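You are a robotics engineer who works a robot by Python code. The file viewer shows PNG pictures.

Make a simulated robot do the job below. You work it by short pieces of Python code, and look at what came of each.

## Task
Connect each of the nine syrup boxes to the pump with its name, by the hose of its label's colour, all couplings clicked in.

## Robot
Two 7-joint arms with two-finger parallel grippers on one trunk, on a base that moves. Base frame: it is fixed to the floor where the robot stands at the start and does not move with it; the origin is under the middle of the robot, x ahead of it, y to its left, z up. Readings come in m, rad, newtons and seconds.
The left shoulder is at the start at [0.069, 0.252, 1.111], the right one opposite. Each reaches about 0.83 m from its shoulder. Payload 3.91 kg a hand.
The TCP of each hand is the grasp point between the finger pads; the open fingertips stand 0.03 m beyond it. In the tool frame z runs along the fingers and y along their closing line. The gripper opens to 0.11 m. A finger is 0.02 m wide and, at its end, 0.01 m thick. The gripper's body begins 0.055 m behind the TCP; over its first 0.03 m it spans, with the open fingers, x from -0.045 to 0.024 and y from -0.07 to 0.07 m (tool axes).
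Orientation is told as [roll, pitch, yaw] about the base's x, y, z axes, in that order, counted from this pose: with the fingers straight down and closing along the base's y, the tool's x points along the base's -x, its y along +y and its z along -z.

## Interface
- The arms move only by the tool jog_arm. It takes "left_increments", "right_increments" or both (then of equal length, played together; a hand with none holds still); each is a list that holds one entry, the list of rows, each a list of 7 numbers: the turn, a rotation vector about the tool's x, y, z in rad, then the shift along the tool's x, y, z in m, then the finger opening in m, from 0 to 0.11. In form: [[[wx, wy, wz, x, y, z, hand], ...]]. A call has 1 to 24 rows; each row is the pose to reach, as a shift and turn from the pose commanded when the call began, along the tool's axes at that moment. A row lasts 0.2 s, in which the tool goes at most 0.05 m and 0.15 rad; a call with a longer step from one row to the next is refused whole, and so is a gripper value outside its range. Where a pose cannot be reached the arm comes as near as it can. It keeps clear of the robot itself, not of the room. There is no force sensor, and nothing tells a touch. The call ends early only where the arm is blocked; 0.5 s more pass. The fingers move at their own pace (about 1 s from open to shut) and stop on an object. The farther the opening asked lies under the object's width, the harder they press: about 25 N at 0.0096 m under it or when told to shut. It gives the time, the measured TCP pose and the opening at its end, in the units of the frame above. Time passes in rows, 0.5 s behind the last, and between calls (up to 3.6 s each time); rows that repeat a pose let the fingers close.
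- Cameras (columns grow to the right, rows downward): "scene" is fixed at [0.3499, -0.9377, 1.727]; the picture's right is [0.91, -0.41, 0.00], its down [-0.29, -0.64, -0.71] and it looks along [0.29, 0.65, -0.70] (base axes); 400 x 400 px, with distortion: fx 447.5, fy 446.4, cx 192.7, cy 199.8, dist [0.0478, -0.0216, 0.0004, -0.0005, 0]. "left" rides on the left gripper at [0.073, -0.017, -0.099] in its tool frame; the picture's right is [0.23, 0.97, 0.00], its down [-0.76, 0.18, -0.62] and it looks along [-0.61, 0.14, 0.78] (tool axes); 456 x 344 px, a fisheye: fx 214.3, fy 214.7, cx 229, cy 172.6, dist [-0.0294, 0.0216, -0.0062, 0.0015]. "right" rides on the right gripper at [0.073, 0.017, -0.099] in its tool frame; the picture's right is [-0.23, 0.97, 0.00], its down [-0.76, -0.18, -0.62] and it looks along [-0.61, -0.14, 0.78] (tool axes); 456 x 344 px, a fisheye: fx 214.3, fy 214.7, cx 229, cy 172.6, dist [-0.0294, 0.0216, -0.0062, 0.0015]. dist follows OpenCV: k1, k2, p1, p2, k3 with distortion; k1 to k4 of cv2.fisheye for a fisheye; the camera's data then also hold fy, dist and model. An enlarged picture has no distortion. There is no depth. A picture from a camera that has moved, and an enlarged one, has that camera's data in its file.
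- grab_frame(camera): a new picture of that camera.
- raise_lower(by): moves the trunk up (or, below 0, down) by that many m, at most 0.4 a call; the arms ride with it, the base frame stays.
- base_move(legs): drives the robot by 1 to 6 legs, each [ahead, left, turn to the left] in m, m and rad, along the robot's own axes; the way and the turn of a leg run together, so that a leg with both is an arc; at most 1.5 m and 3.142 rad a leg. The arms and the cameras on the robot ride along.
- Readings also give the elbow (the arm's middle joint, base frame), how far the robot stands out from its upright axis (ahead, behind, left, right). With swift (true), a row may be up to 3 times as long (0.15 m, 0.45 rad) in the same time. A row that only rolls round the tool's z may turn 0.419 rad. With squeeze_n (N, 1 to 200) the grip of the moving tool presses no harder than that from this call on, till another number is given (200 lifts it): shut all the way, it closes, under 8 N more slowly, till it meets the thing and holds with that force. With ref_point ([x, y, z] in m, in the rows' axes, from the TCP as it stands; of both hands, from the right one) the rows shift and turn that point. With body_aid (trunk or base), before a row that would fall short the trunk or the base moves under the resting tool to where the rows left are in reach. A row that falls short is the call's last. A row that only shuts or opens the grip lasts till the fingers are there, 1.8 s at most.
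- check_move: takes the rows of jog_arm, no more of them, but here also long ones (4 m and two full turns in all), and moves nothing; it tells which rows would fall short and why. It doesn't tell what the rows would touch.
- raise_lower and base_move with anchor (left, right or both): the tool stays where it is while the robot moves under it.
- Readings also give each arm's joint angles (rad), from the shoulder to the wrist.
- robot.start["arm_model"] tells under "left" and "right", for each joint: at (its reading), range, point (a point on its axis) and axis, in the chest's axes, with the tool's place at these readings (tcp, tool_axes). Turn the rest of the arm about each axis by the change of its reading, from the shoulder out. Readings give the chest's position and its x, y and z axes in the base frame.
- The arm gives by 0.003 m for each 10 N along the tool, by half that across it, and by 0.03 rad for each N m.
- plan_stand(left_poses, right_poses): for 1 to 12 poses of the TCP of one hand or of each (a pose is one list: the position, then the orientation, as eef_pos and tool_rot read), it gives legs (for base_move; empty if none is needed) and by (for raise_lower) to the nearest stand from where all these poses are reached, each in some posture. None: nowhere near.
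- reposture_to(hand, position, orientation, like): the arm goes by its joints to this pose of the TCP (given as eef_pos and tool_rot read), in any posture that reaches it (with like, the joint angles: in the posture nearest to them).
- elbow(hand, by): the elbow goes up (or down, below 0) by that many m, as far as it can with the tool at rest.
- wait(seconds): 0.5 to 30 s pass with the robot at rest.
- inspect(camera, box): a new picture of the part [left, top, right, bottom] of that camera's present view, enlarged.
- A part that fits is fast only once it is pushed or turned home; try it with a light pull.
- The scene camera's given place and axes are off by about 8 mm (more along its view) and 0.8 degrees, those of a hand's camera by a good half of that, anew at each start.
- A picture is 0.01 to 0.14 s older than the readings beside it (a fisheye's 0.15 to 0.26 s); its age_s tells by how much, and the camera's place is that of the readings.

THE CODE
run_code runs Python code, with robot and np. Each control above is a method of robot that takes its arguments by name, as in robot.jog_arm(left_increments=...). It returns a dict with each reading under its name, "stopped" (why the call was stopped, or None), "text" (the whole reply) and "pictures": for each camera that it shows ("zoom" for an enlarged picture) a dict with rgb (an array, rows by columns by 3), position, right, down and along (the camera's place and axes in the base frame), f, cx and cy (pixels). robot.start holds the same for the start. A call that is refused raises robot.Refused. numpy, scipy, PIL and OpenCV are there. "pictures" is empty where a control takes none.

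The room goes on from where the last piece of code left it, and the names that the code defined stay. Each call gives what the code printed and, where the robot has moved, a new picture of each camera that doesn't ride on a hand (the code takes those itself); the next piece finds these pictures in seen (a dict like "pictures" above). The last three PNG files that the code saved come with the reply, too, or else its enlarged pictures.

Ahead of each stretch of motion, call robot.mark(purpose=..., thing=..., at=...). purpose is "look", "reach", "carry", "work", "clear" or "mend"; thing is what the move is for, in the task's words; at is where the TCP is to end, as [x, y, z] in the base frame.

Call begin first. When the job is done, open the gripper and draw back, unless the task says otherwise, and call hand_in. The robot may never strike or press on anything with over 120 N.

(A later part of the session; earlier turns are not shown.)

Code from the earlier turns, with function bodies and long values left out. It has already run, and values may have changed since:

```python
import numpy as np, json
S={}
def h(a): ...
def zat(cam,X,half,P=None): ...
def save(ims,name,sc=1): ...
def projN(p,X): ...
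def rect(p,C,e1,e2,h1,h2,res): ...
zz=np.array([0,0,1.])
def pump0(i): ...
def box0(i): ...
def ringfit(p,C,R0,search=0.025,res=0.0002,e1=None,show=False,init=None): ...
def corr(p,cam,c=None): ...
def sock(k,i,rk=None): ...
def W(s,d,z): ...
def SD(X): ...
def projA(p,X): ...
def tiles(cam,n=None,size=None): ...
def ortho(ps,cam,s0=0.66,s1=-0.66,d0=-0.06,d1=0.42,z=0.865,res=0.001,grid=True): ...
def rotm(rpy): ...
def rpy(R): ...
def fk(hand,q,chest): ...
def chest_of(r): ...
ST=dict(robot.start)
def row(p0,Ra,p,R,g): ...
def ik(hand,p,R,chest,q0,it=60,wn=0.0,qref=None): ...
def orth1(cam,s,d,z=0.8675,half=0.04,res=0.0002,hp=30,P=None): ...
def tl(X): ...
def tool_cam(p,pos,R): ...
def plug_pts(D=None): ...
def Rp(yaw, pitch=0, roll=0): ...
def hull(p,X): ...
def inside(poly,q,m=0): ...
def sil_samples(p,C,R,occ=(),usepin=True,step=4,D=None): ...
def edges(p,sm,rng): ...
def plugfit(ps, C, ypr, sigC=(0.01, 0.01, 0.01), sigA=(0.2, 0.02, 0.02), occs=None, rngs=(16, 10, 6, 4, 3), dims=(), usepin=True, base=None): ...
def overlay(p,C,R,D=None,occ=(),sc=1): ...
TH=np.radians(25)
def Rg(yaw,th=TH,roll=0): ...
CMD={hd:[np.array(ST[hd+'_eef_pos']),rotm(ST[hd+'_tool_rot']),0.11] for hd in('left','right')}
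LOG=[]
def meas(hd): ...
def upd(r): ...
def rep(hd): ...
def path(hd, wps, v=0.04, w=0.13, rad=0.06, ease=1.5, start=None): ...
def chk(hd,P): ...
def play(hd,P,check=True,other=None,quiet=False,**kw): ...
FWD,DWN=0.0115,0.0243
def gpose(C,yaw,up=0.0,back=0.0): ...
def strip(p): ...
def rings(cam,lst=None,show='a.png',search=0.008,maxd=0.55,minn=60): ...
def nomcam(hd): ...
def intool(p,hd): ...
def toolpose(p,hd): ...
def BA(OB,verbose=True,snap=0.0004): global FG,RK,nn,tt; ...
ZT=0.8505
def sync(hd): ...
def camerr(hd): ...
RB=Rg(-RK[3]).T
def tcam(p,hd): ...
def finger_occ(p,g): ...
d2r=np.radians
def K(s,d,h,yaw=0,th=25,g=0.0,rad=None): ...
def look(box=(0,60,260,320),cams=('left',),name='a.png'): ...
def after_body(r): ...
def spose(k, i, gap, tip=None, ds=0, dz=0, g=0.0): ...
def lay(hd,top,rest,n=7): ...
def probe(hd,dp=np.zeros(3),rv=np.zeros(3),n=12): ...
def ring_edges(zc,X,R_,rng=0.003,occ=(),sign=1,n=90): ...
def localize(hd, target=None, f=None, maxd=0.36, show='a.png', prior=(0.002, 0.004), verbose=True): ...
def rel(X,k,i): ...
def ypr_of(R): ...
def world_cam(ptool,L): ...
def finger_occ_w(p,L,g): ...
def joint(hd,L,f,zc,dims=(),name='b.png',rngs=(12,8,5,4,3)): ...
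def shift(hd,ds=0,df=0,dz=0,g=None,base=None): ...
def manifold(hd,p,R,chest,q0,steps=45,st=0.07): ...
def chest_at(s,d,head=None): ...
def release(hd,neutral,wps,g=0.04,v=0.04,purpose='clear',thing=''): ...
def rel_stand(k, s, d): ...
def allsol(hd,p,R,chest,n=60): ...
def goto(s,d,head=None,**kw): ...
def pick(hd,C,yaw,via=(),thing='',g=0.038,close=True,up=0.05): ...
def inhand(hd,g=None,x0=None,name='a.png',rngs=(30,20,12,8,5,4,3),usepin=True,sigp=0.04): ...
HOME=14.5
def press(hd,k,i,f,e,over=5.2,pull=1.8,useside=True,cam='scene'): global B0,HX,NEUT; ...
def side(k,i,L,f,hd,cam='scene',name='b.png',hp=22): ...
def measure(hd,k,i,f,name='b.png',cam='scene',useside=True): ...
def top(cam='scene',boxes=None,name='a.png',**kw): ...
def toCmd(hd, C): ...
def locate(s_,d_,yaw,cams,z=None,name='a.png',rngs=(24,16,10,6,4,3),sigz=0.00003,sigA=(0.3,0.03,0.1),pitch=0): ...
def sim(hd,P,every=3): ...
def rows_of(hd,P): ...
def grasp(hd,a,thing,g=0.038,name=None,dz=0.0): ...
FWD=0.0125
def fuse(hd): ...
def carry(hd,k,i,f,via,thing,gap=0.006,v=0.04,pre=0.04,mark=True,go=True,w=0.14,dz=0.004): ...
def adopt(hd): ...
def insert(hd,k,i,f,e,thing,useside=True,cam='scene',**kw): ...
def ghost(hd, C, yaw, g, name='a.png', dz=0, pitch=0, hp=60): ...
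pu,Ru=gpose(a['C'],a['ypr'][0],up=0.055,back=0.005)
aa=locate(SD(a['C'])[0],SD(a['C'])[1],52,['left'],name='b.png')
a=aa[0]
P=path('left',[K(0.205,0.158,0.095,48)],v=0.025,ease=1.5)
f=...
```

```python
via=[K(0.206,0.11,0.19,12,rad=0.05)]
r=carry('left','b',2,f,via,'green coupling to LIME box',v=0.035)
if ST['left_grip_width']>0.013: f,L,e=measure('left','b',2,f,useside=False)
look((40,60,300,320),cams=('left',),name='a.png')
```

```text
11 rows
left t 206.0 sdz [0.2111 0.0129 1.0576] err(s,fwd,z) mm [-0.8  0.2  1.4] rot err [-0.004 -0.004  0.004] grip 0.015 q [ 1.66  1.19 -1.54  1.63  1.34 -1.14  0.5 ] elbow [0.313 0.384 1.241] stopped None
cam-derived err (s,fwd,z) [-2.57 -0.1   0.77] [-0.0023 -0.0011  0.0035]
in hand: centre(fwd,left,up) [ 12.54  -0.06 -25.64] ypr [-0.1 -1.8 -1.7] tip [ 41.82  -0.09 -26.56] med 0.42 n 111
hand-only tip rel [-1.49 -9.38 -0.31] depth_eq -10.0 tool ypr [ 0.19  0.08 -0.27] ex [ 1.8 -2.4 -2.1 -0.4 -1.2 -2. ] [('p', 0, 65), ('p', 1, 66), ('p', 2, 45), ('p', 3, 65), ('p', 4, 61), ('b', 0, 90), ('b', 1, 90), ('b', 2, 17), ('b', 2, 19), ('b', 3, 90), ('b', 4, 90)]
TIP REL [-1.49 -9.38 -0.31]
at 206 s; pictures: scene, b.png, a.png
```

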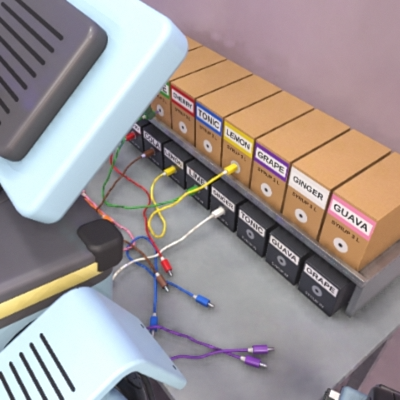

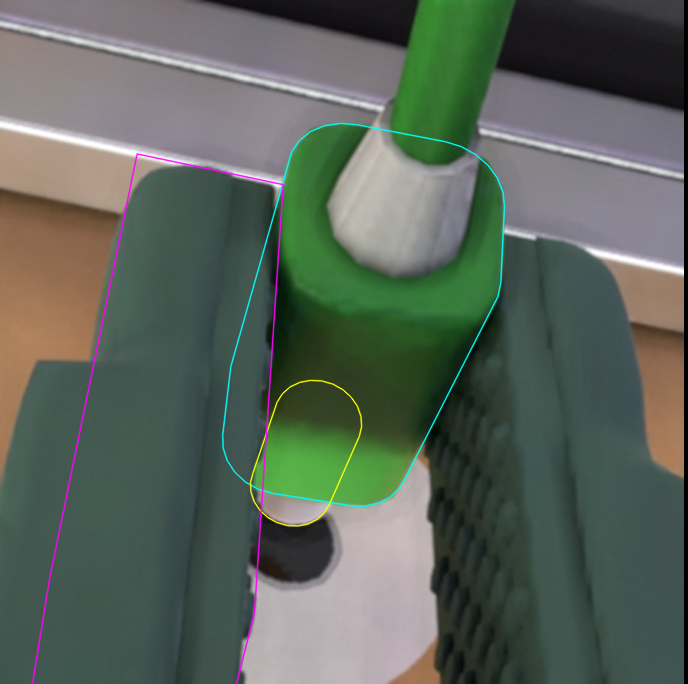

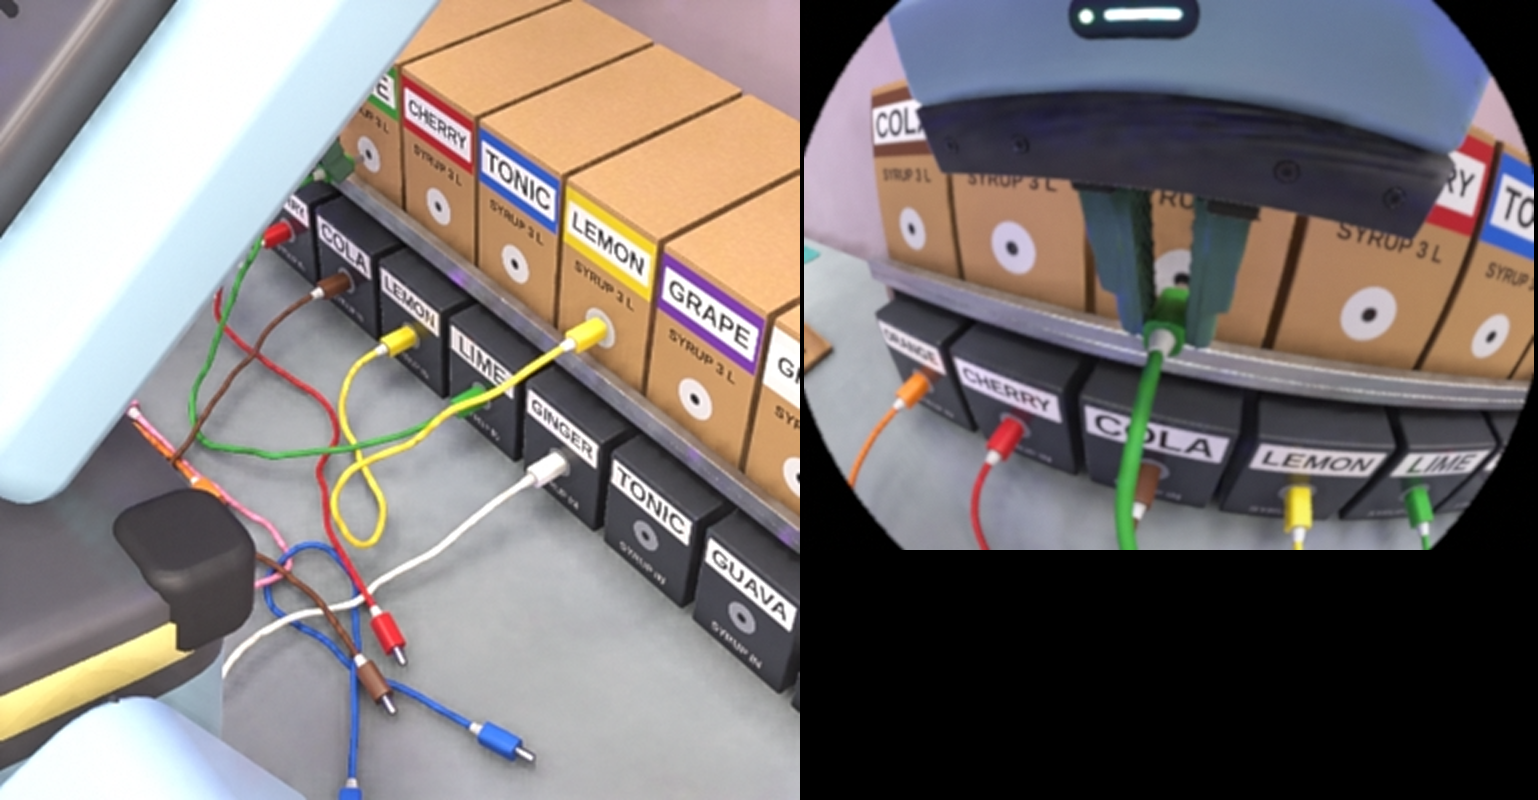

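```python
f,L,e=insert('left','b',2,f,e,'green coupling into LIME box',useside=False)
save([zat('scene',sock('b',2),16,P=corr(seen['scene'],'scene'))],'a.png')
```

```text
in hand: centre(fwd,left,up) [ 12.44  -0.16 -25.54] ypr [-0.2 -1.8 -1.6] tip [ 41.72  -0.26 -26.48] med 0.33 n 111
hand-only tip rel [ 0.06  6.01 -0.15] depth_eq 5.7 tool ypr [-0.05 -0.2   0.04] ex [ 2.8 -0.4 -0.9  2.1  0.   0.2] [('p', 1, 66), ('p', 2, 47), ('p', 3, 64), ('b', 0, 90), ('b', 1, 90), ('b', 2, 14), ('b', 3, 90), ('b', 4, 90)]
TIP REL [ 0.06  6.01 -0.15]
left t 209.0 sdz [ 0.2112 -0.0079  1.0568] err(s,fwd,z) mm [-2.2 -1.  -0.1] rot err [-0.001  0.002 -0.001] grip 0.015 q [ 1.68  1.13 -1.57  1.53  1.37 -1.13  0.45] elbow [0.308 0.365 1.242] stopped None
in hand: centre(fwd,left,up) [ 12.71  -0.03 -25.82] ypr [-0.3 -1.1 -2. ] tip [ 42.    -0.17 -26.37] med 0.30 n 113
hand-only tip rel [ 0.18 15.5  -0.37] depth_eq 14.8 tool ypr [ 0.06 -0.29  0.06] ex [ 1.1 -0.8 -1.   1.8  1.1  0.6] [('p', 1, 66), ('p', 2, 48), ('p', 3, 63), ('b', 0, 90), ('b', 1, 90), ('b', 3, 90), ('b', 4, 90)]
TIP REL [ 0.18 15.5  -0.37]
at 209 s; pictures: scene, b.png, a.png
```

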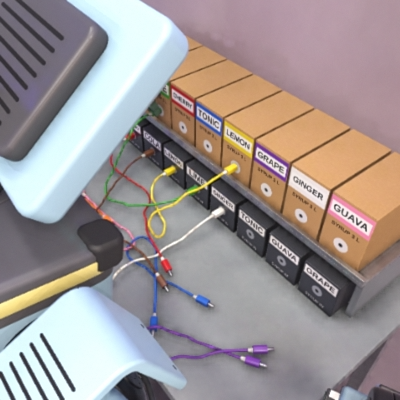

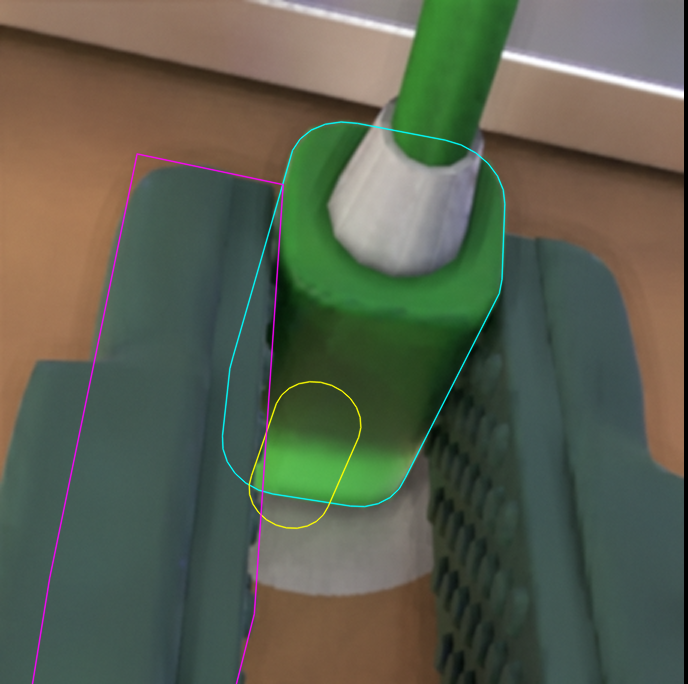

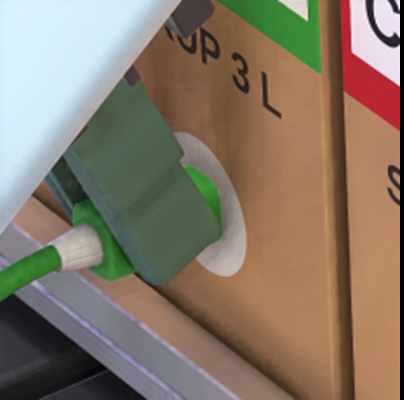

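```python
S['scene']=robot.grab_frame(camera='scene')['pictures']['scene']
ab=locate(-0.162,0.238,-92,['scene'],z=ZT+0.012,name='a.png',sigz=0.003)[0]
pu,Ru=gpose(ab['C'],ab['ypr'][0],up=0.06,back=0.005)
adopt('left');NEUT=shift('left',df=1.8)
wps=[K(0.19,0.10,0.27,-15,g=0.038,rad=0.06),K(0.0,0.16,0.27,-65,g=0.038,rad=0.08),(pu+0.05*zz,Ru,0.038,0.04),(pu,Ru,0.038)]
p,R,_=NEUT;up=(p+0.035*zz-0.012*(R@RB[:,0]),R,0.038,0.025)
P=path('left',[up]+wps,start=(p,R,0.038));print(len(P),chk('left',P));sim('left',P,2)
top(name='b.png')
```

```text
scene plug [-0.1637  0.2403  0.8624] ypr [-89.9  -0.2   0.2] med 1.04 n 98
ring-localized, shift [-0.5 -0.2 -0.9]
18 every row is in reach
0 [ 1.7   1.14 -1.56  1.54  1.37 -1.15  0.45] 0.0 wrist [0.21 0.07 1.24]
2 [ 1.76  1.3  -1.53  1.79  1.44 -1.23  0.38] 0.0 wrist [0.21 0.13 1.28]
4 [ 1.78  1.4  -1.5   1.99  1.53 -1.25  0.23] 0.0 wrist [0.19 0.18 1.29]
6 [ 1.78  1.37 -1.5   2.09  1.59 -1.24  0.1 ] 0.0 wrist [0.16 0.19 1.29]
8 [ 1.78  1.3  -1.49  2.15  1.65 -1.23 -0.01] 0.0 wrist [0.12 0.19 1.29]
10 [ 1.75  1.19 -1.51  2.22  1.67 -1.2  -0.1 ] 0.0 wrist [0.07 0.2  1.28]
12 [ 1.68  1.06 -1.56  2.28  1.58 -1.13 -0.11] 0.0 wrist [0.02 0.21 1.24]
14 [ 1.6   0.91 -1.63  2.31  1.43 -1.07 -0.08] 0.0 wrist [-0.04  0.23  1.2 ]
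16 [ 1.48  0.79 -1.72  2.25  1.25 -1.   -0.08] 0.0 wrist [-0.07  0.24  1.13]
at 209 s; pictures: scene, a.png, b.png
```

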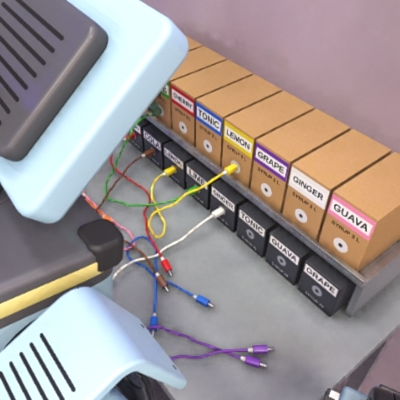

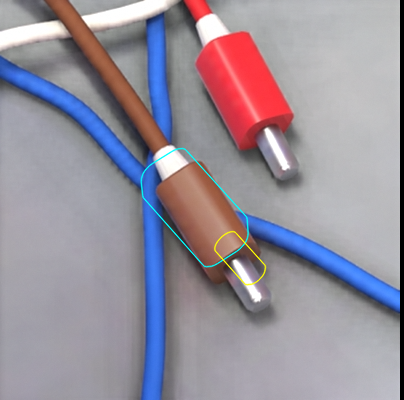

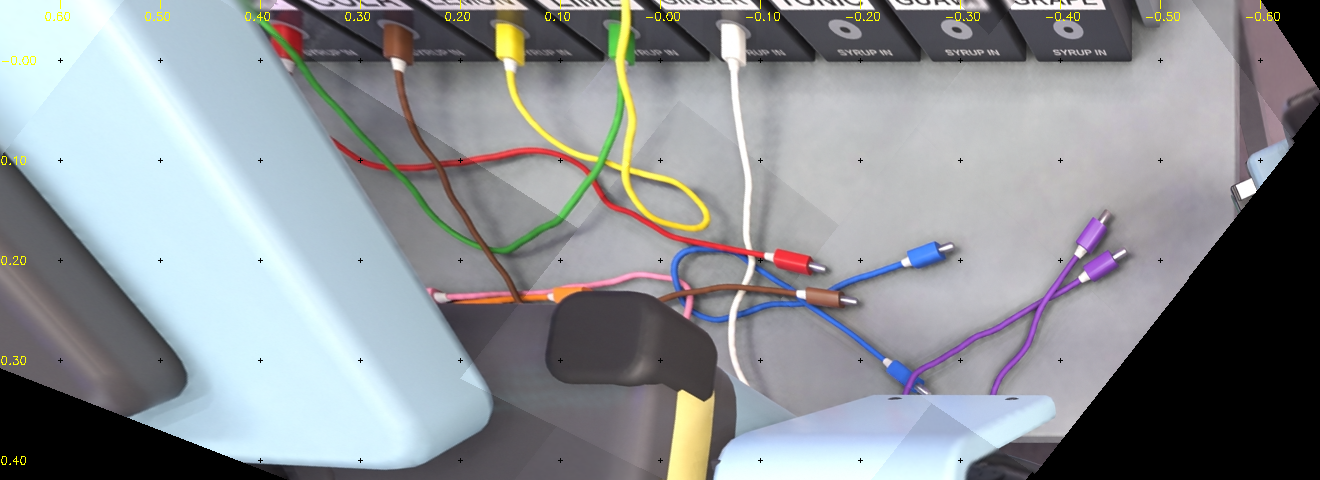

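```python
ab=locate(-0.168,0.243,-98,['scene'],z=ZT+0.012,name=None,sigz=0.003,pitch=-8,sigA=(0.3,0.2,0.2))[0]
pu,Ru=gpose(ab['C'],ab['ypr'][0],up=0.055,back=0.005)
wps=[K(0.19,0.10,0.27,-15,g=0.038,rad=0.06),K(0.0,0.16,0.27,-65,g=0.036,rad=0.08),(pu+0.05*zz,Ru,0.032,0.04),(pu,Ru,0.032)]
r=release('left',NEUT,wps,g=0.038,purpose='reach',thing='free brown coupling')
S['scene']=robot.grab_frame(camera='scene')['pictures']['scene']
s_,d_,_=SD(ab['C'])
aa=locate(s_,d_,np.degrees(ab['ypr'][0]),['left','scene'],z=ab['C'][2],name='b.png',sigz=0.003,pitch=-8,sigA=(0.3,0.2,0.2))
ghost('left',aa[0]['C'],aa[0]['ypr'][0],0.032,name='a.png')
```

```text
scene plug [-0.1704  0.2405  0.8629] ypr [-98.5   1.5  17.9] med 0.36 n 97
left t 213.8 sdz [-0.152   0.239   0.9434] err(s,fwd,z) mm [ 1.2 -1.1  1.2] rot err [-0.002 -0.006 -0.002] grip 0.0323 q [ 1.45  0.76 -1.72  2.18  1.32 -0.99 -0.3 ] elbow [0.225 0.285 1.175] stopped None
ring-localized, shift [-1.9 -0.6 -0.3]
left plug [-0.1707  0.2401  0.8614] ypr [-95.5  -9.5  13.9] med 0.41 n 112
scene plug [-0.1707  0.2406  0.8633] ypr [-98.5   1.8  17.9] med 0.34 n 97
at 214 s; pictures: scene, b.png, a.png
```

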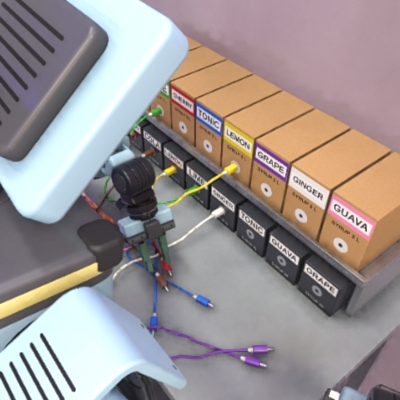

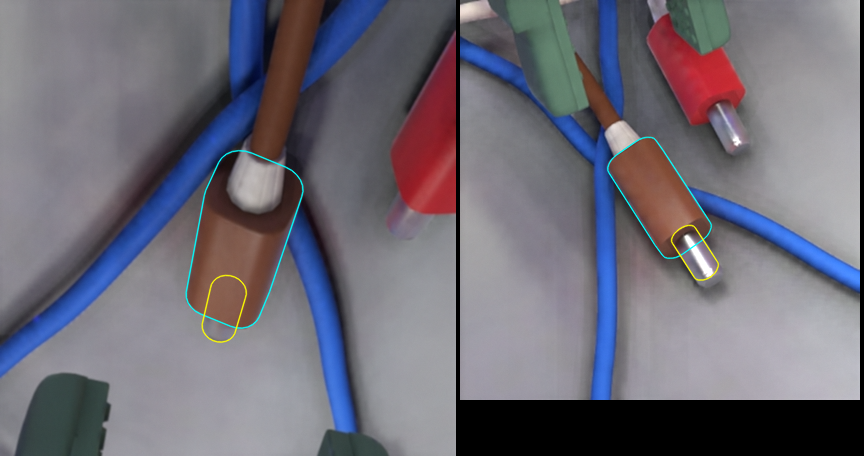

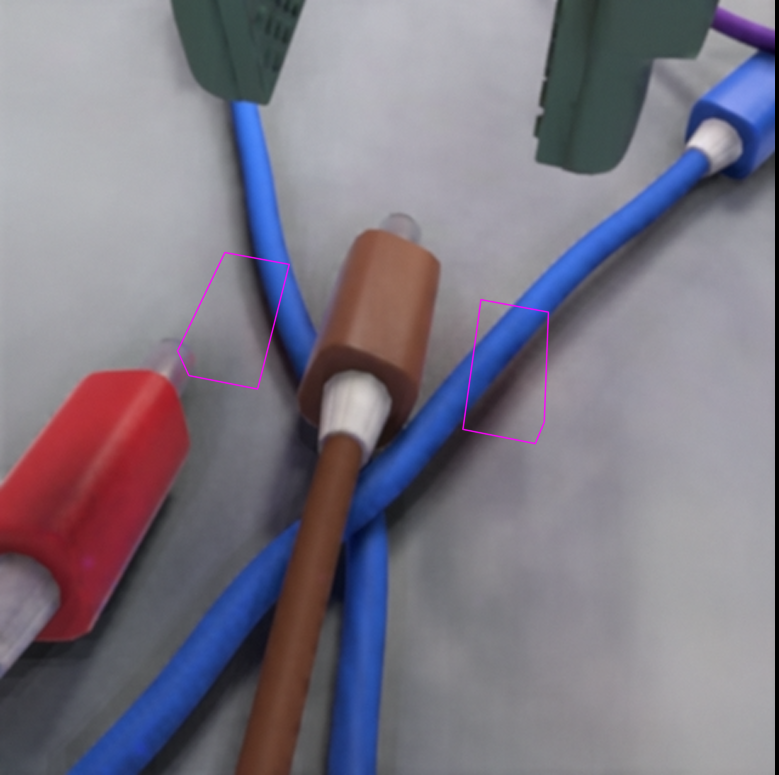

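```python
X=aa[0]['C']
ps=corr(zat('scene',X,14,P=corr(S['scene'],'scene')),'scene')
F=fuse('left');b=corr(S['left'],'left')
ph=world_cam(tcam(zat('left',X,45,P=b),'left'),F)
fj=plugfit([ph,ps],X,[d2r(-97),d2r(-9),d2r(15)],sigC=(0.01,0.01,0.01),sigA=(0.3,0.3,0.3),rngs=(12,8,6,4,3))
print(SD(fj['C']),np.degrees(fj['ypr']),fj['med'],fj['n'])
save([overlay(ph,fj['C'],fj['R']),overlay(ps,fj['C'],fj['R'])],'a.png',sc=1.6)
```

```text
[-0.1702  0.2402  0.8619] [-95.159   -9.5814  15.5014] 0.5415719526259851 271
at 214 s; pictures: a.png
```

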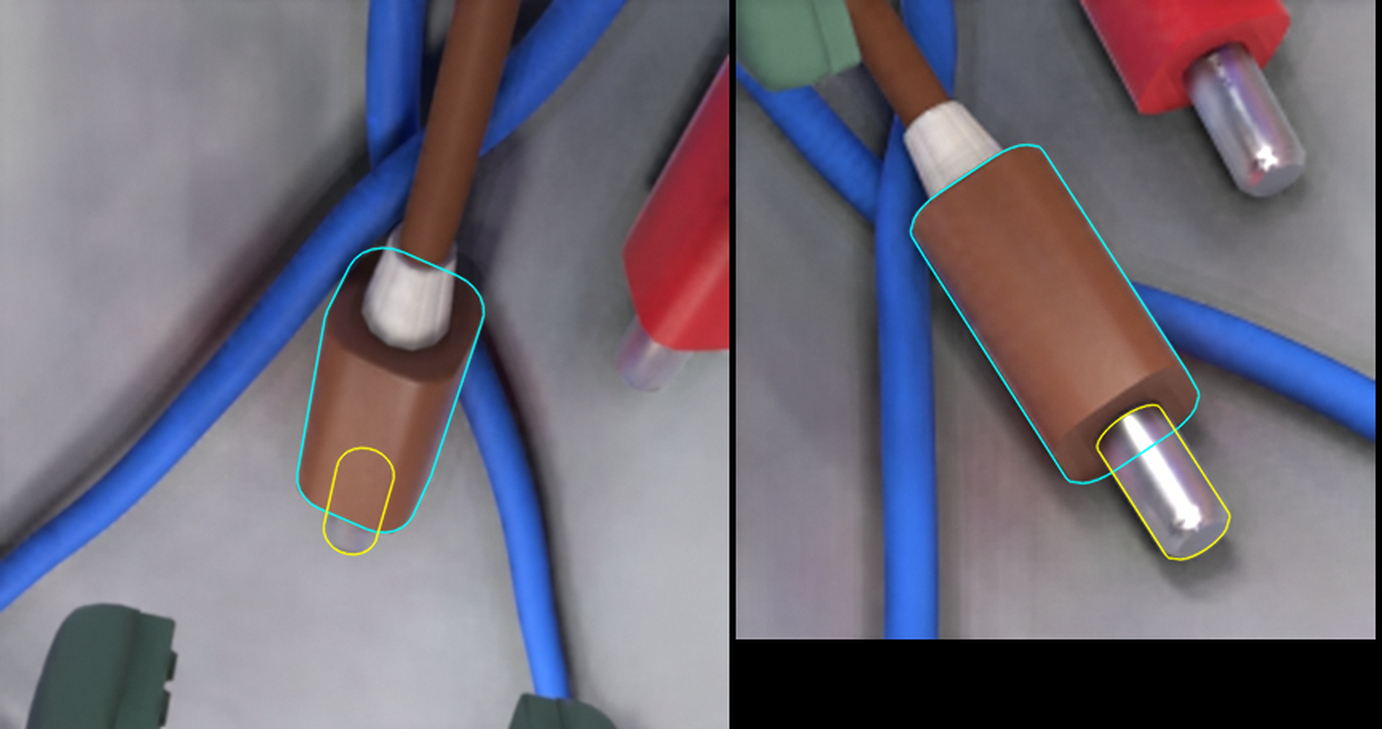

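```python
def gpose2(C,yaw,pitch=0,up=0.0,back=0.0,fwd=0.0,dz=0.0):
    Rq=Rp(yaw,pitch);return C-Rq@np.array([FWD-fwd,0,-DWN-dz])+up*zz-back*Rp(yaw)[:,0],Rg(yaw,TH+pitch)
def grasp2(hd,a,thing,g=0.038,name=None,dz=0.0,fwd=0.0,usepitch=True,purpose='reach'):
    adopt(hd);pt=a['ypr'][1] if usepitch else 0
    p,R=gpose2(a['C'],a['ypr'][0],pt,fwd=fwd,dz=dz);pu=p+0.025*zz
    P=path(hd,[(pu,R,g,0.015),(p,R,g)],v=0.022,ease=1.5)+[(p,R,g),(p,R,0.0)]
    robot.mark(purpose=purpose,thing=thing,at=list(map(float,p)))
    r=play(hd,P);S[hd]=robot.grab_frame(camera=hd)['pictures'][hd]
    f=inhand(hd,name=name)
    return f
f=grasp2('left',fj,'free brown coupling',g=0.027,name='b.png',dz=0.0005,fwd=0.002)
save([zat('scene',fj['C'],18,P=corr(S['scene'],'scene'))],'a.png',sc=1.5)
```

```text
left t 215.7 sdz [-0.1636  0.2373  0.891 ] err(s,fwd,z) mm [0.3 2.4 2.9] rot err [-0.005 -0.001 -0.002] grip 0.0171 q [ 1.41  0.61 -1.81  2.09  1.15 -1.08 -0.11] elbow [0.186 0.262 1.152] stopped None
in hand: centre(fwd,left,up) [ 13.75  -0.48 -27.26] ypr [-0.9 -3.9  5.2] tip [ 42.98  -0.95 -29.24] med 0.75 n 119
at 216 s; pictures: scene, b.png, a.png
```

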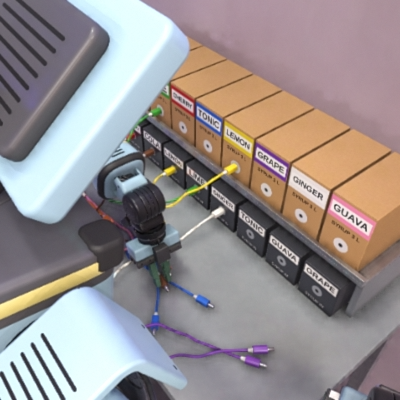

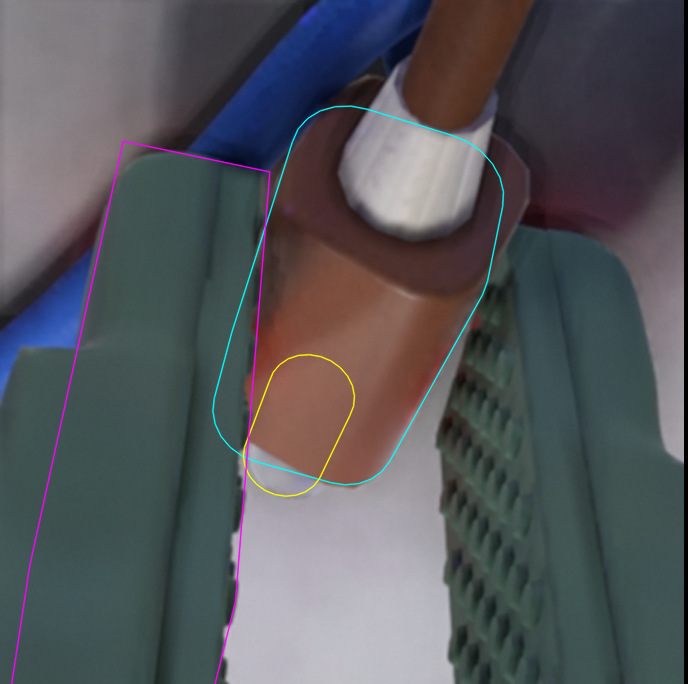

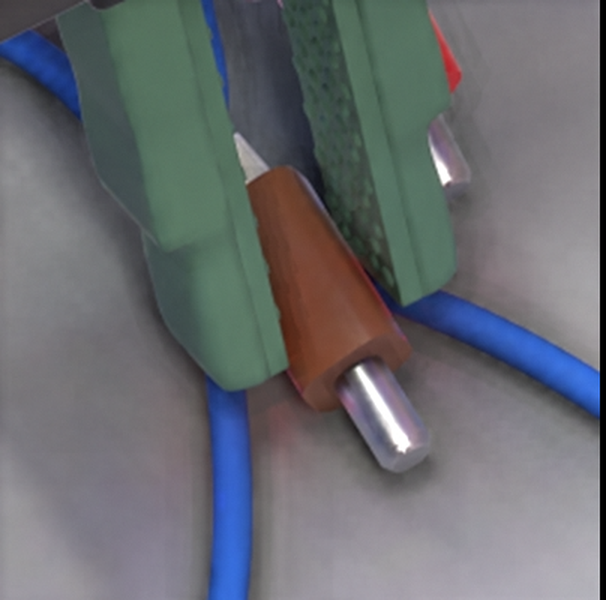

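```python
adopt('left')
yw=-97
p0=CMD['left'][0];Rn=Rg(d2r(yw),d2r(27))
Cn=W(-0.213,0.249,ZT+0.0102)
cin=f['C']   # in tool axes
pe=Cn-Rn@cin
print(SD(pe),SD(p0))
P=path('left',[(p0+0.012*zz,CMD['left'][1],0.0,0.01),(pe+0.012*zz,Rn,0.0,0.01),(pe,Rn,0.0)],v=0.015,ease=1.2)+[(pe,Rn,0.0),(pe,Rn,0.03)]
robot.mark(purpose='mend',thing='brown coupling, set on free bench for a deeper grip',at=list(map(float,pe)))
r=play('left',P)
S['scene']=robot.grab_frame(camera='scene')['pictures']['scene']
aa=locate(-0.213,0.249,yw,['left','scene'],name='b.png',sigz=0.001,sigA=(0.3,0.1,0.2))
ghost('left',aa[0]['C'],aa[0]['ypr'][0],0.03,name='a.png')
```

```text
[-0.1985  0.2467  0.8875] [-0.164   0.2388  0.8893]
left t 217.4 sdz [-0.1982  0.2429  0.8875] err(s,fwd,z) mm [0.3 3.8 0. ] rot err [-0.002  0.002  0.002] grip 0.0295 q [ 1.33  0.61 -1.76  2.06  1.16 -0.91 -0.2 ] elbow [0.184 0.273 1.131] stopped None
left plug [-0.2102  0.2521  0.8587] ypr [-100.6    0.4   -2.1] med 0.12 n 145
scene plug [-0.2149  0.2502  0.8585] ypr [-95.2   0.1   8.7] med 0.23 n 102
at 218 s; pictures: scene, b.png, a.png
```

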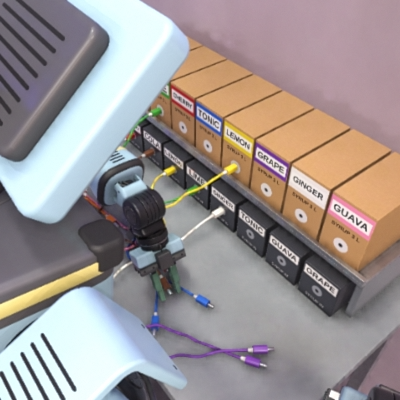

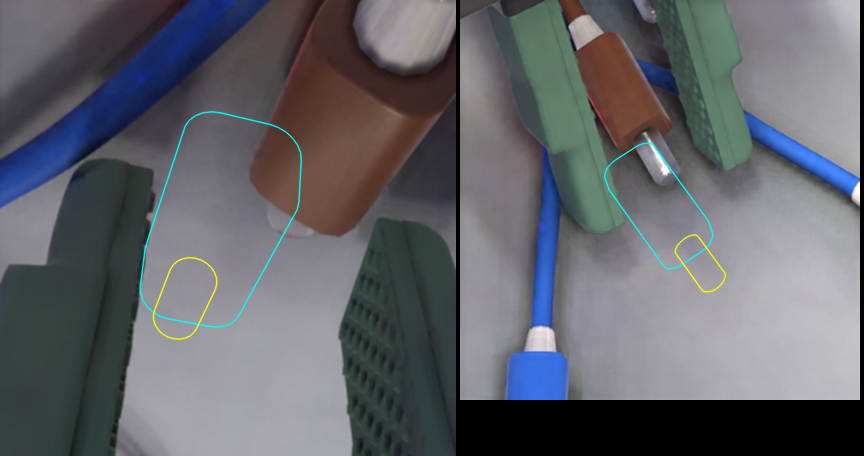

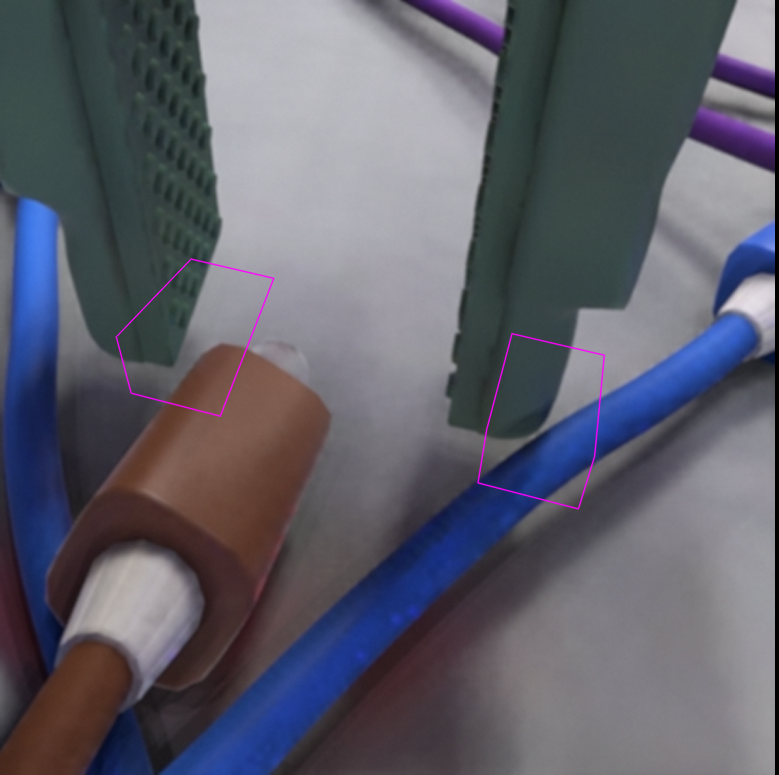

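```python
def loc2(X,ypr,hd='left',name='a.png',hp=60,rngs=(24,16,10,6,4,3),sigA=(0.3,0.3,0.4),usescene=True,occs=None):
    S['scene']=robot.grab_frame(camera='scene')['pictures']['scene']
    ps=corr(zat('scene',X,16,P=corr(S['scene'],'scene')),'scene')
    F=fuse(hd);b=corr(S[hd],hd)
    ph=world_cam(tcam(zat(hd,X,hp,P=b),hd),F)
    fj=plugfit([ph,ps] if usescene else [ph],X,list(np.radians(ypr)),sigC=(0.01,0.01,0.01),sigA=sigA,rngs=rngs)
    print(SD(fj['C']),np.degrees(fj['ypr']).round(1),fj['med'],fj['n'])
    save([overlay(ph,fj['C'],fj['R']),overlay(ps,fj['C'],fj['R'])],name,sc=1.3)
    return fj,ph,ps,F
fj,ph,ps,F=loc2(W(-0.177,0.242,ZT+0.012),[-99,-10,25])
print('tcp',SD(F['p']))
top(name='b.png')
```

```text
[-0.1798  0.2374  0.8604] [-98.6  -8.5  22.3] 0.4366553691171935 266
tcp [-0.1984  0.2449  0.8874]
at 218 s; pictures: a.png, b.png
```

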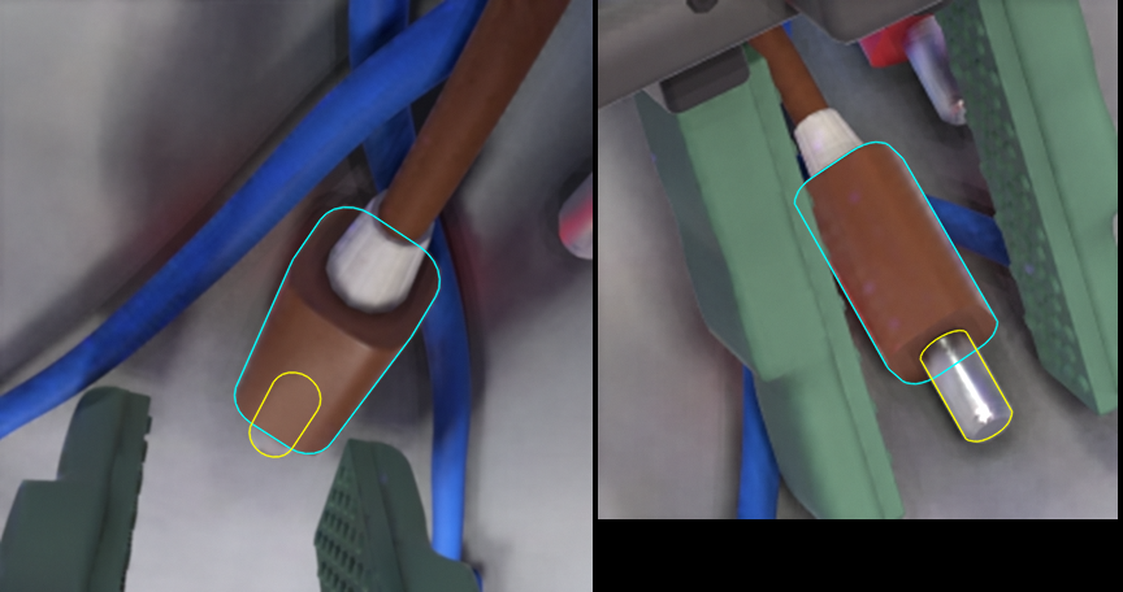

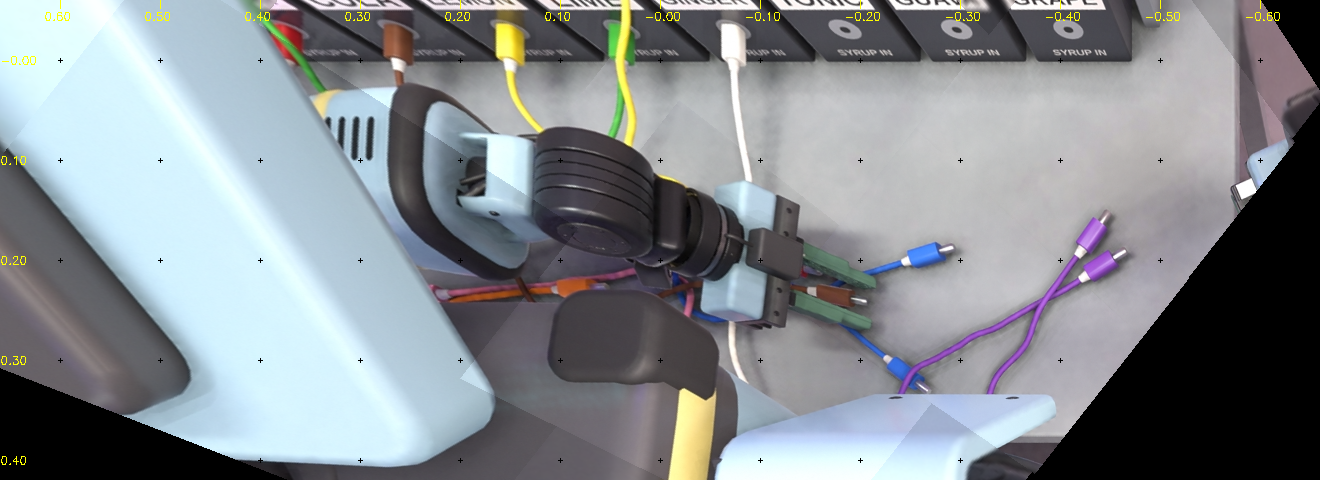

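```python
adopt('left');p0,R0_,_=CMD['left']
C=fj['C'].copy();C[2]=ZT+0.0083;yw=fj['ypr'][0]
pg,Rq=gpose2(C,yw,0,fwd=0.002);fw=Rp(yw)[:,0]
pd=p0.copy();pd[2]=pg[2]
P=[(pd,Rq,0.027),(pd,Rq,0.027)]+path('left',[(pg+0.021*fw,Rq,0.027,0.004),(pg,Rq,0.027)],v=0.008,ease=1.0,start=(pd,Rq,0.027))
robot.mark(purpose='reach',thing='free brown coupling',at=list(map(float,pg)))
r=play('left',P,check=False)
fj,ph,ps,F=loc2(C,[np.degrees(yw),-3,10],hp=55)
print('tcp',SD(F['p']),'plug in hand frame',((fj['C']-F['p'])@Rp(yw)*1e3).round(1))
```

```text
left t 219.3 sdz [-0.1689  0.2361  0.8834] err(s,fwd,z) mm [ 0.6 -0.2  0.3] rot err [ 0.001 -0.004  0.   ] grip 0.0265 q [ 1.35  0.67 -1.78  2.06  1.2  -0.92 -0.3 ] elbow [0.2   0.279 1.141] stopped None
[-0.1742  0.2346  0.8648] [-97.8  -5.2  16.5] 0.3304480235039244 256
tcp [-0.1696  0.2359  0.8831] plug in hand frame [  4.3   1.9 -18.4]
at 220 s; pictures: scene, a.png
```

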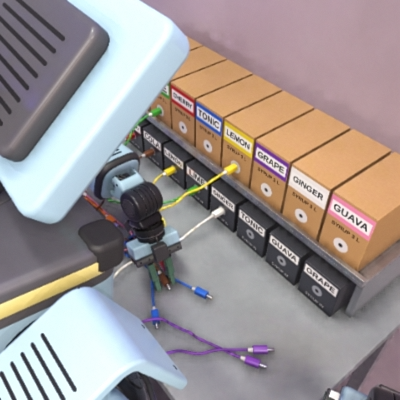

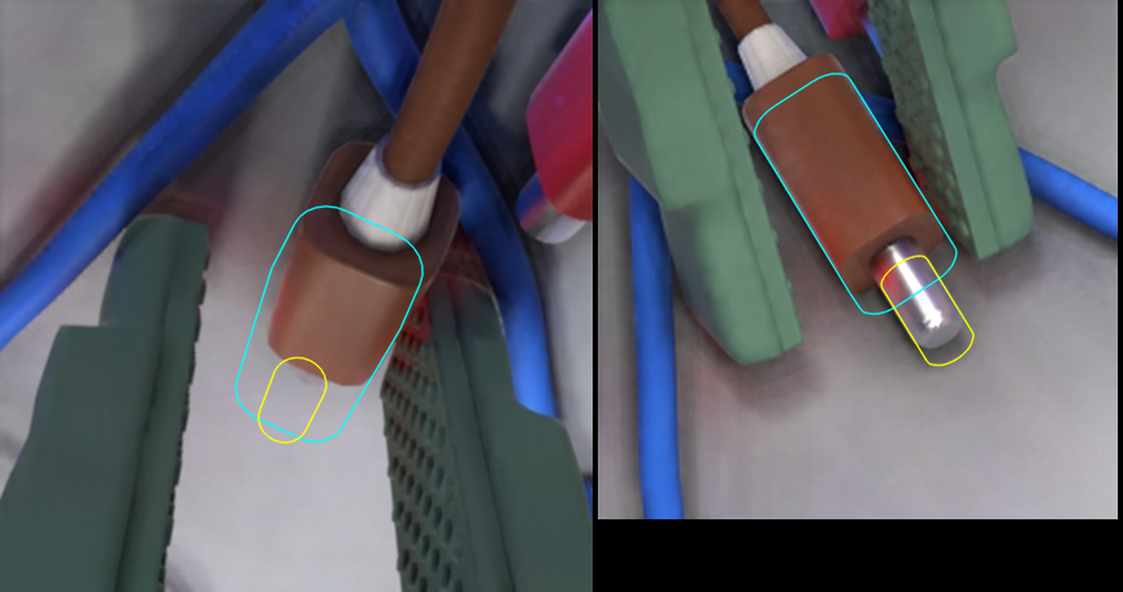

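```python
fj,ph,ps,F=loc2(W(-0.171,0.233,ZT+0.010),[-99,-8,18],hp=55)
print('tcp',SD(F['p']),'plug in hand frame',((fj['C']-F['p'])@Rp(yw)*1e3).round(1))
```

```text
[-0.1673  0.2317  0.8599] [-96.9  -9.5   6.9] 1.1077753090156353 261
tcp [-0.1696  0.2359  0.8831] plug in hand frame [ -2.9   3.8 -23.3]
at 220 s; pictures: a.png
```

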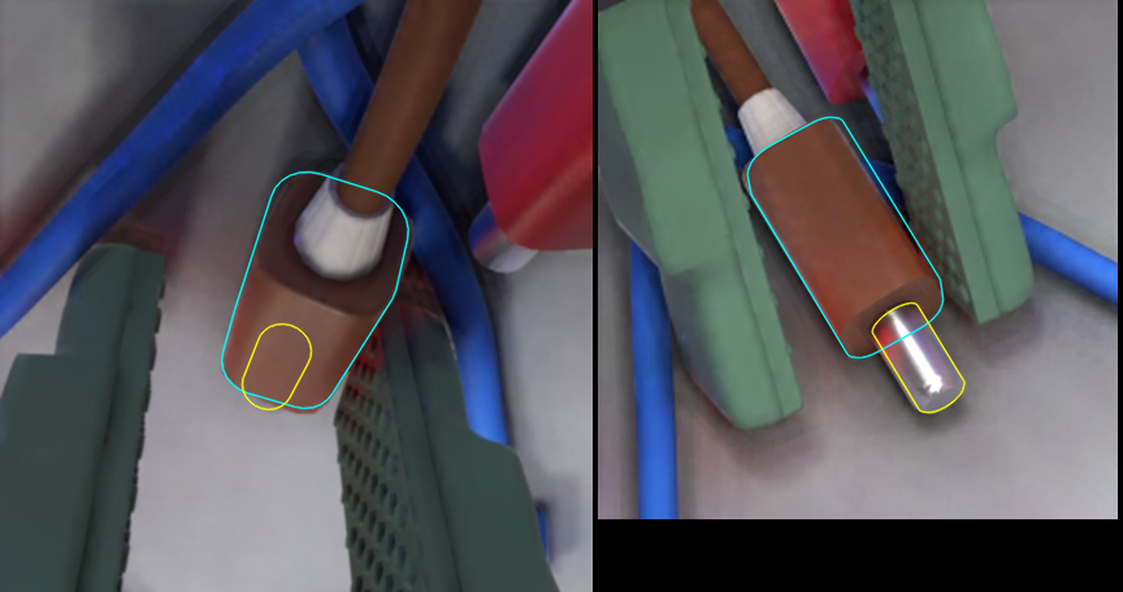

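```python
p0,Rq,_=CMD['left'];fw=Rp(yw)[:,0]
pe=p0+0.035*fw+0.0005*zz
P=[(p0,Rq,0.0),(p0,Rq,0.0)]+path('left',[(p0+0.012*fw+0.005*zz,Rq,0.0,0.008),(pe-0.008*fw+0.004*zz,Rq,0.0,0.006),(pe,Rq,0.0)],v=0.012,ease=1.0,start=(p0,Rq,0.0))
robot.mark(purpose='mend',thing='brown coupling, drawn off the blue strand',at=list(map(float,pe)))
r=play('left',P,check=False)
fj,ph,ps,F=loc2(pe-0.003*fw-0.0233*zz,[np.degrees(yw),-8,0],hp=55)
print('tcp',SD(F['p']),'plug in hand frame',((fj['C']-F['p'])@Rp(yw)*1e3).round(1))
```

```text
left t 221.8 sdz [-0.2045  0.2407  0.884 ] err(s,fwd,z) mm [-0.4  0.4  0.4] rot err [ 0.002 -0.005  0.002] grip 0.0159 q [ 1.35  0.57 -1.78  2.03  1.17 -0.93 -0.21] elbow [0.171 0.265 1.137] stopped None
[-0.2012  0.2408  0.8612] [-99.7  -8.4  15.9] 0.5230259820326221 267
tcp [-0.2049  0.2414  0.8839] plug in hand frame [ -3.7   0.  -22.7]
at 222 s; pictures: scene, a.png
```

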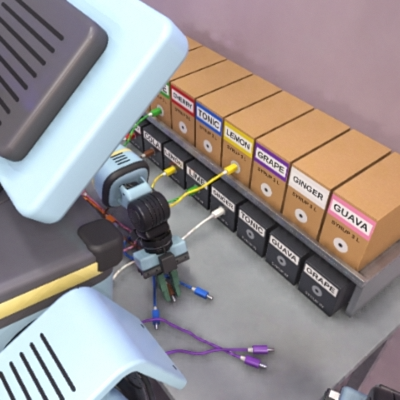

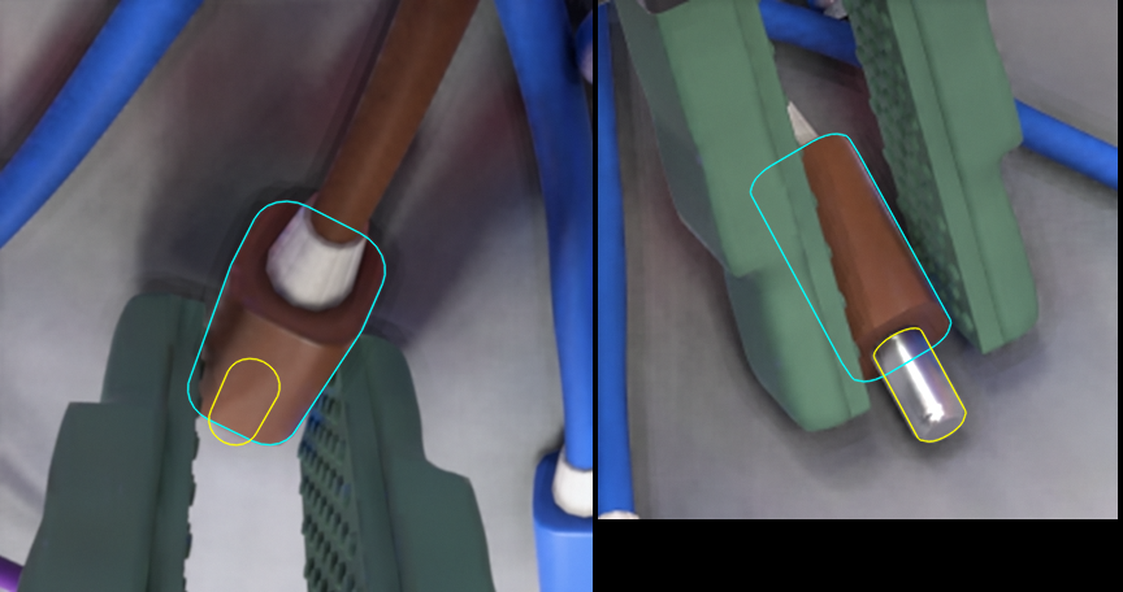

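```python
p0,Rq,_=CMD['left']
pg=p0-0.016*fw-0.0005*zz
P=[(p0,Rq,0.028),(p0-0.008*fw,Rq,0.028),(pg,Rq,0.028)]
robot.mark(purpose='reach',thing='free brown coupling',at=list(map(float,pg)))
r=play('left',P,check=False)
C=fj['C'].copy();C[2]=ZT+0.0085
fj,ph,ps,F=loc2(C,[-99,-3,8],hp=55)
print('tcp',SD(F['p']),'plug in hand frame',((fj['C']-F['p'])@Rp(yw)*1e3).round(1))
```

```text
left t 223.7 sdz [-0.1885  0.2384  0.8846] err(s,fwd,z) mm [-0.3  0.3  1.5] rot err [ 0.001 -0.004  0.002] grip 0.028 q [ 1.35  0.61 -1.78  2.05  1.18 -0.92 -0.24] elbow [0.185 0.271 1.138] stopped None
ring-localized, shift [-1.3 -1.2  0.5]
[-0.2008  0.2417  0.8554] [-98.4   2.9  -2.8] 0.10903054250531673 256
tcp [-0.1895  0.2403  0.8841] plug in hand frame [ 11.3   0.3 -28.7]
at 224 s; pictures: scene, a.png
```

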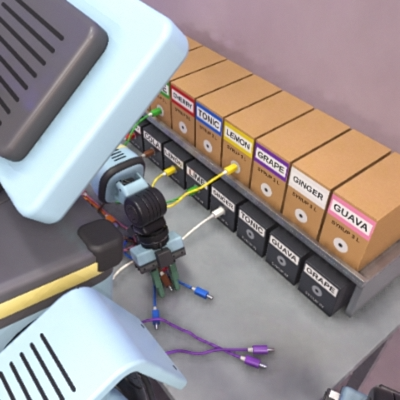

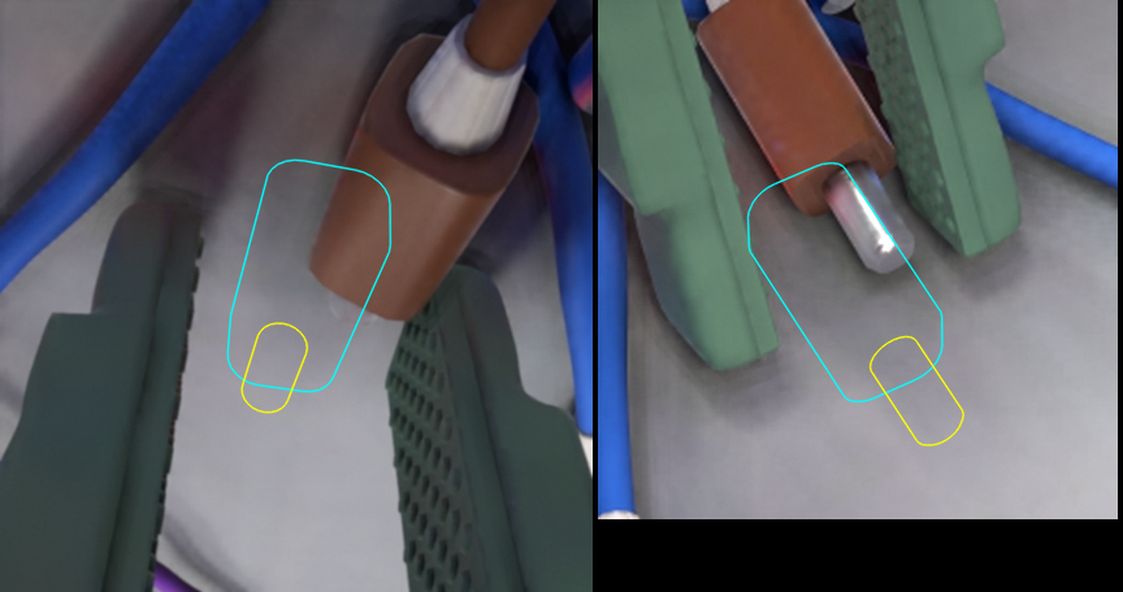

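```python
fj,ph,ps,F=loc2(W(-0.176,0.235,ZT+0.0105),[-99,-8,20],hp=70)
print('tcp',SD(F['p']),'plug in hand frame',((fj['C']-F['p'])@Rp(yw)*1e3).round(1))
look((100,220,240,360),cams=('left',),name='b.png')
```

```text
[-0.1737  0.2305  0.8607] [-97.4  -8.5  20.5] 0.5798836100468461 241
tcp [-0.1895  0.2403  0.8841] plug in hand frame [-17.1   7.4 -23.4]
at 224 s; pictures: a.png, b.png
```

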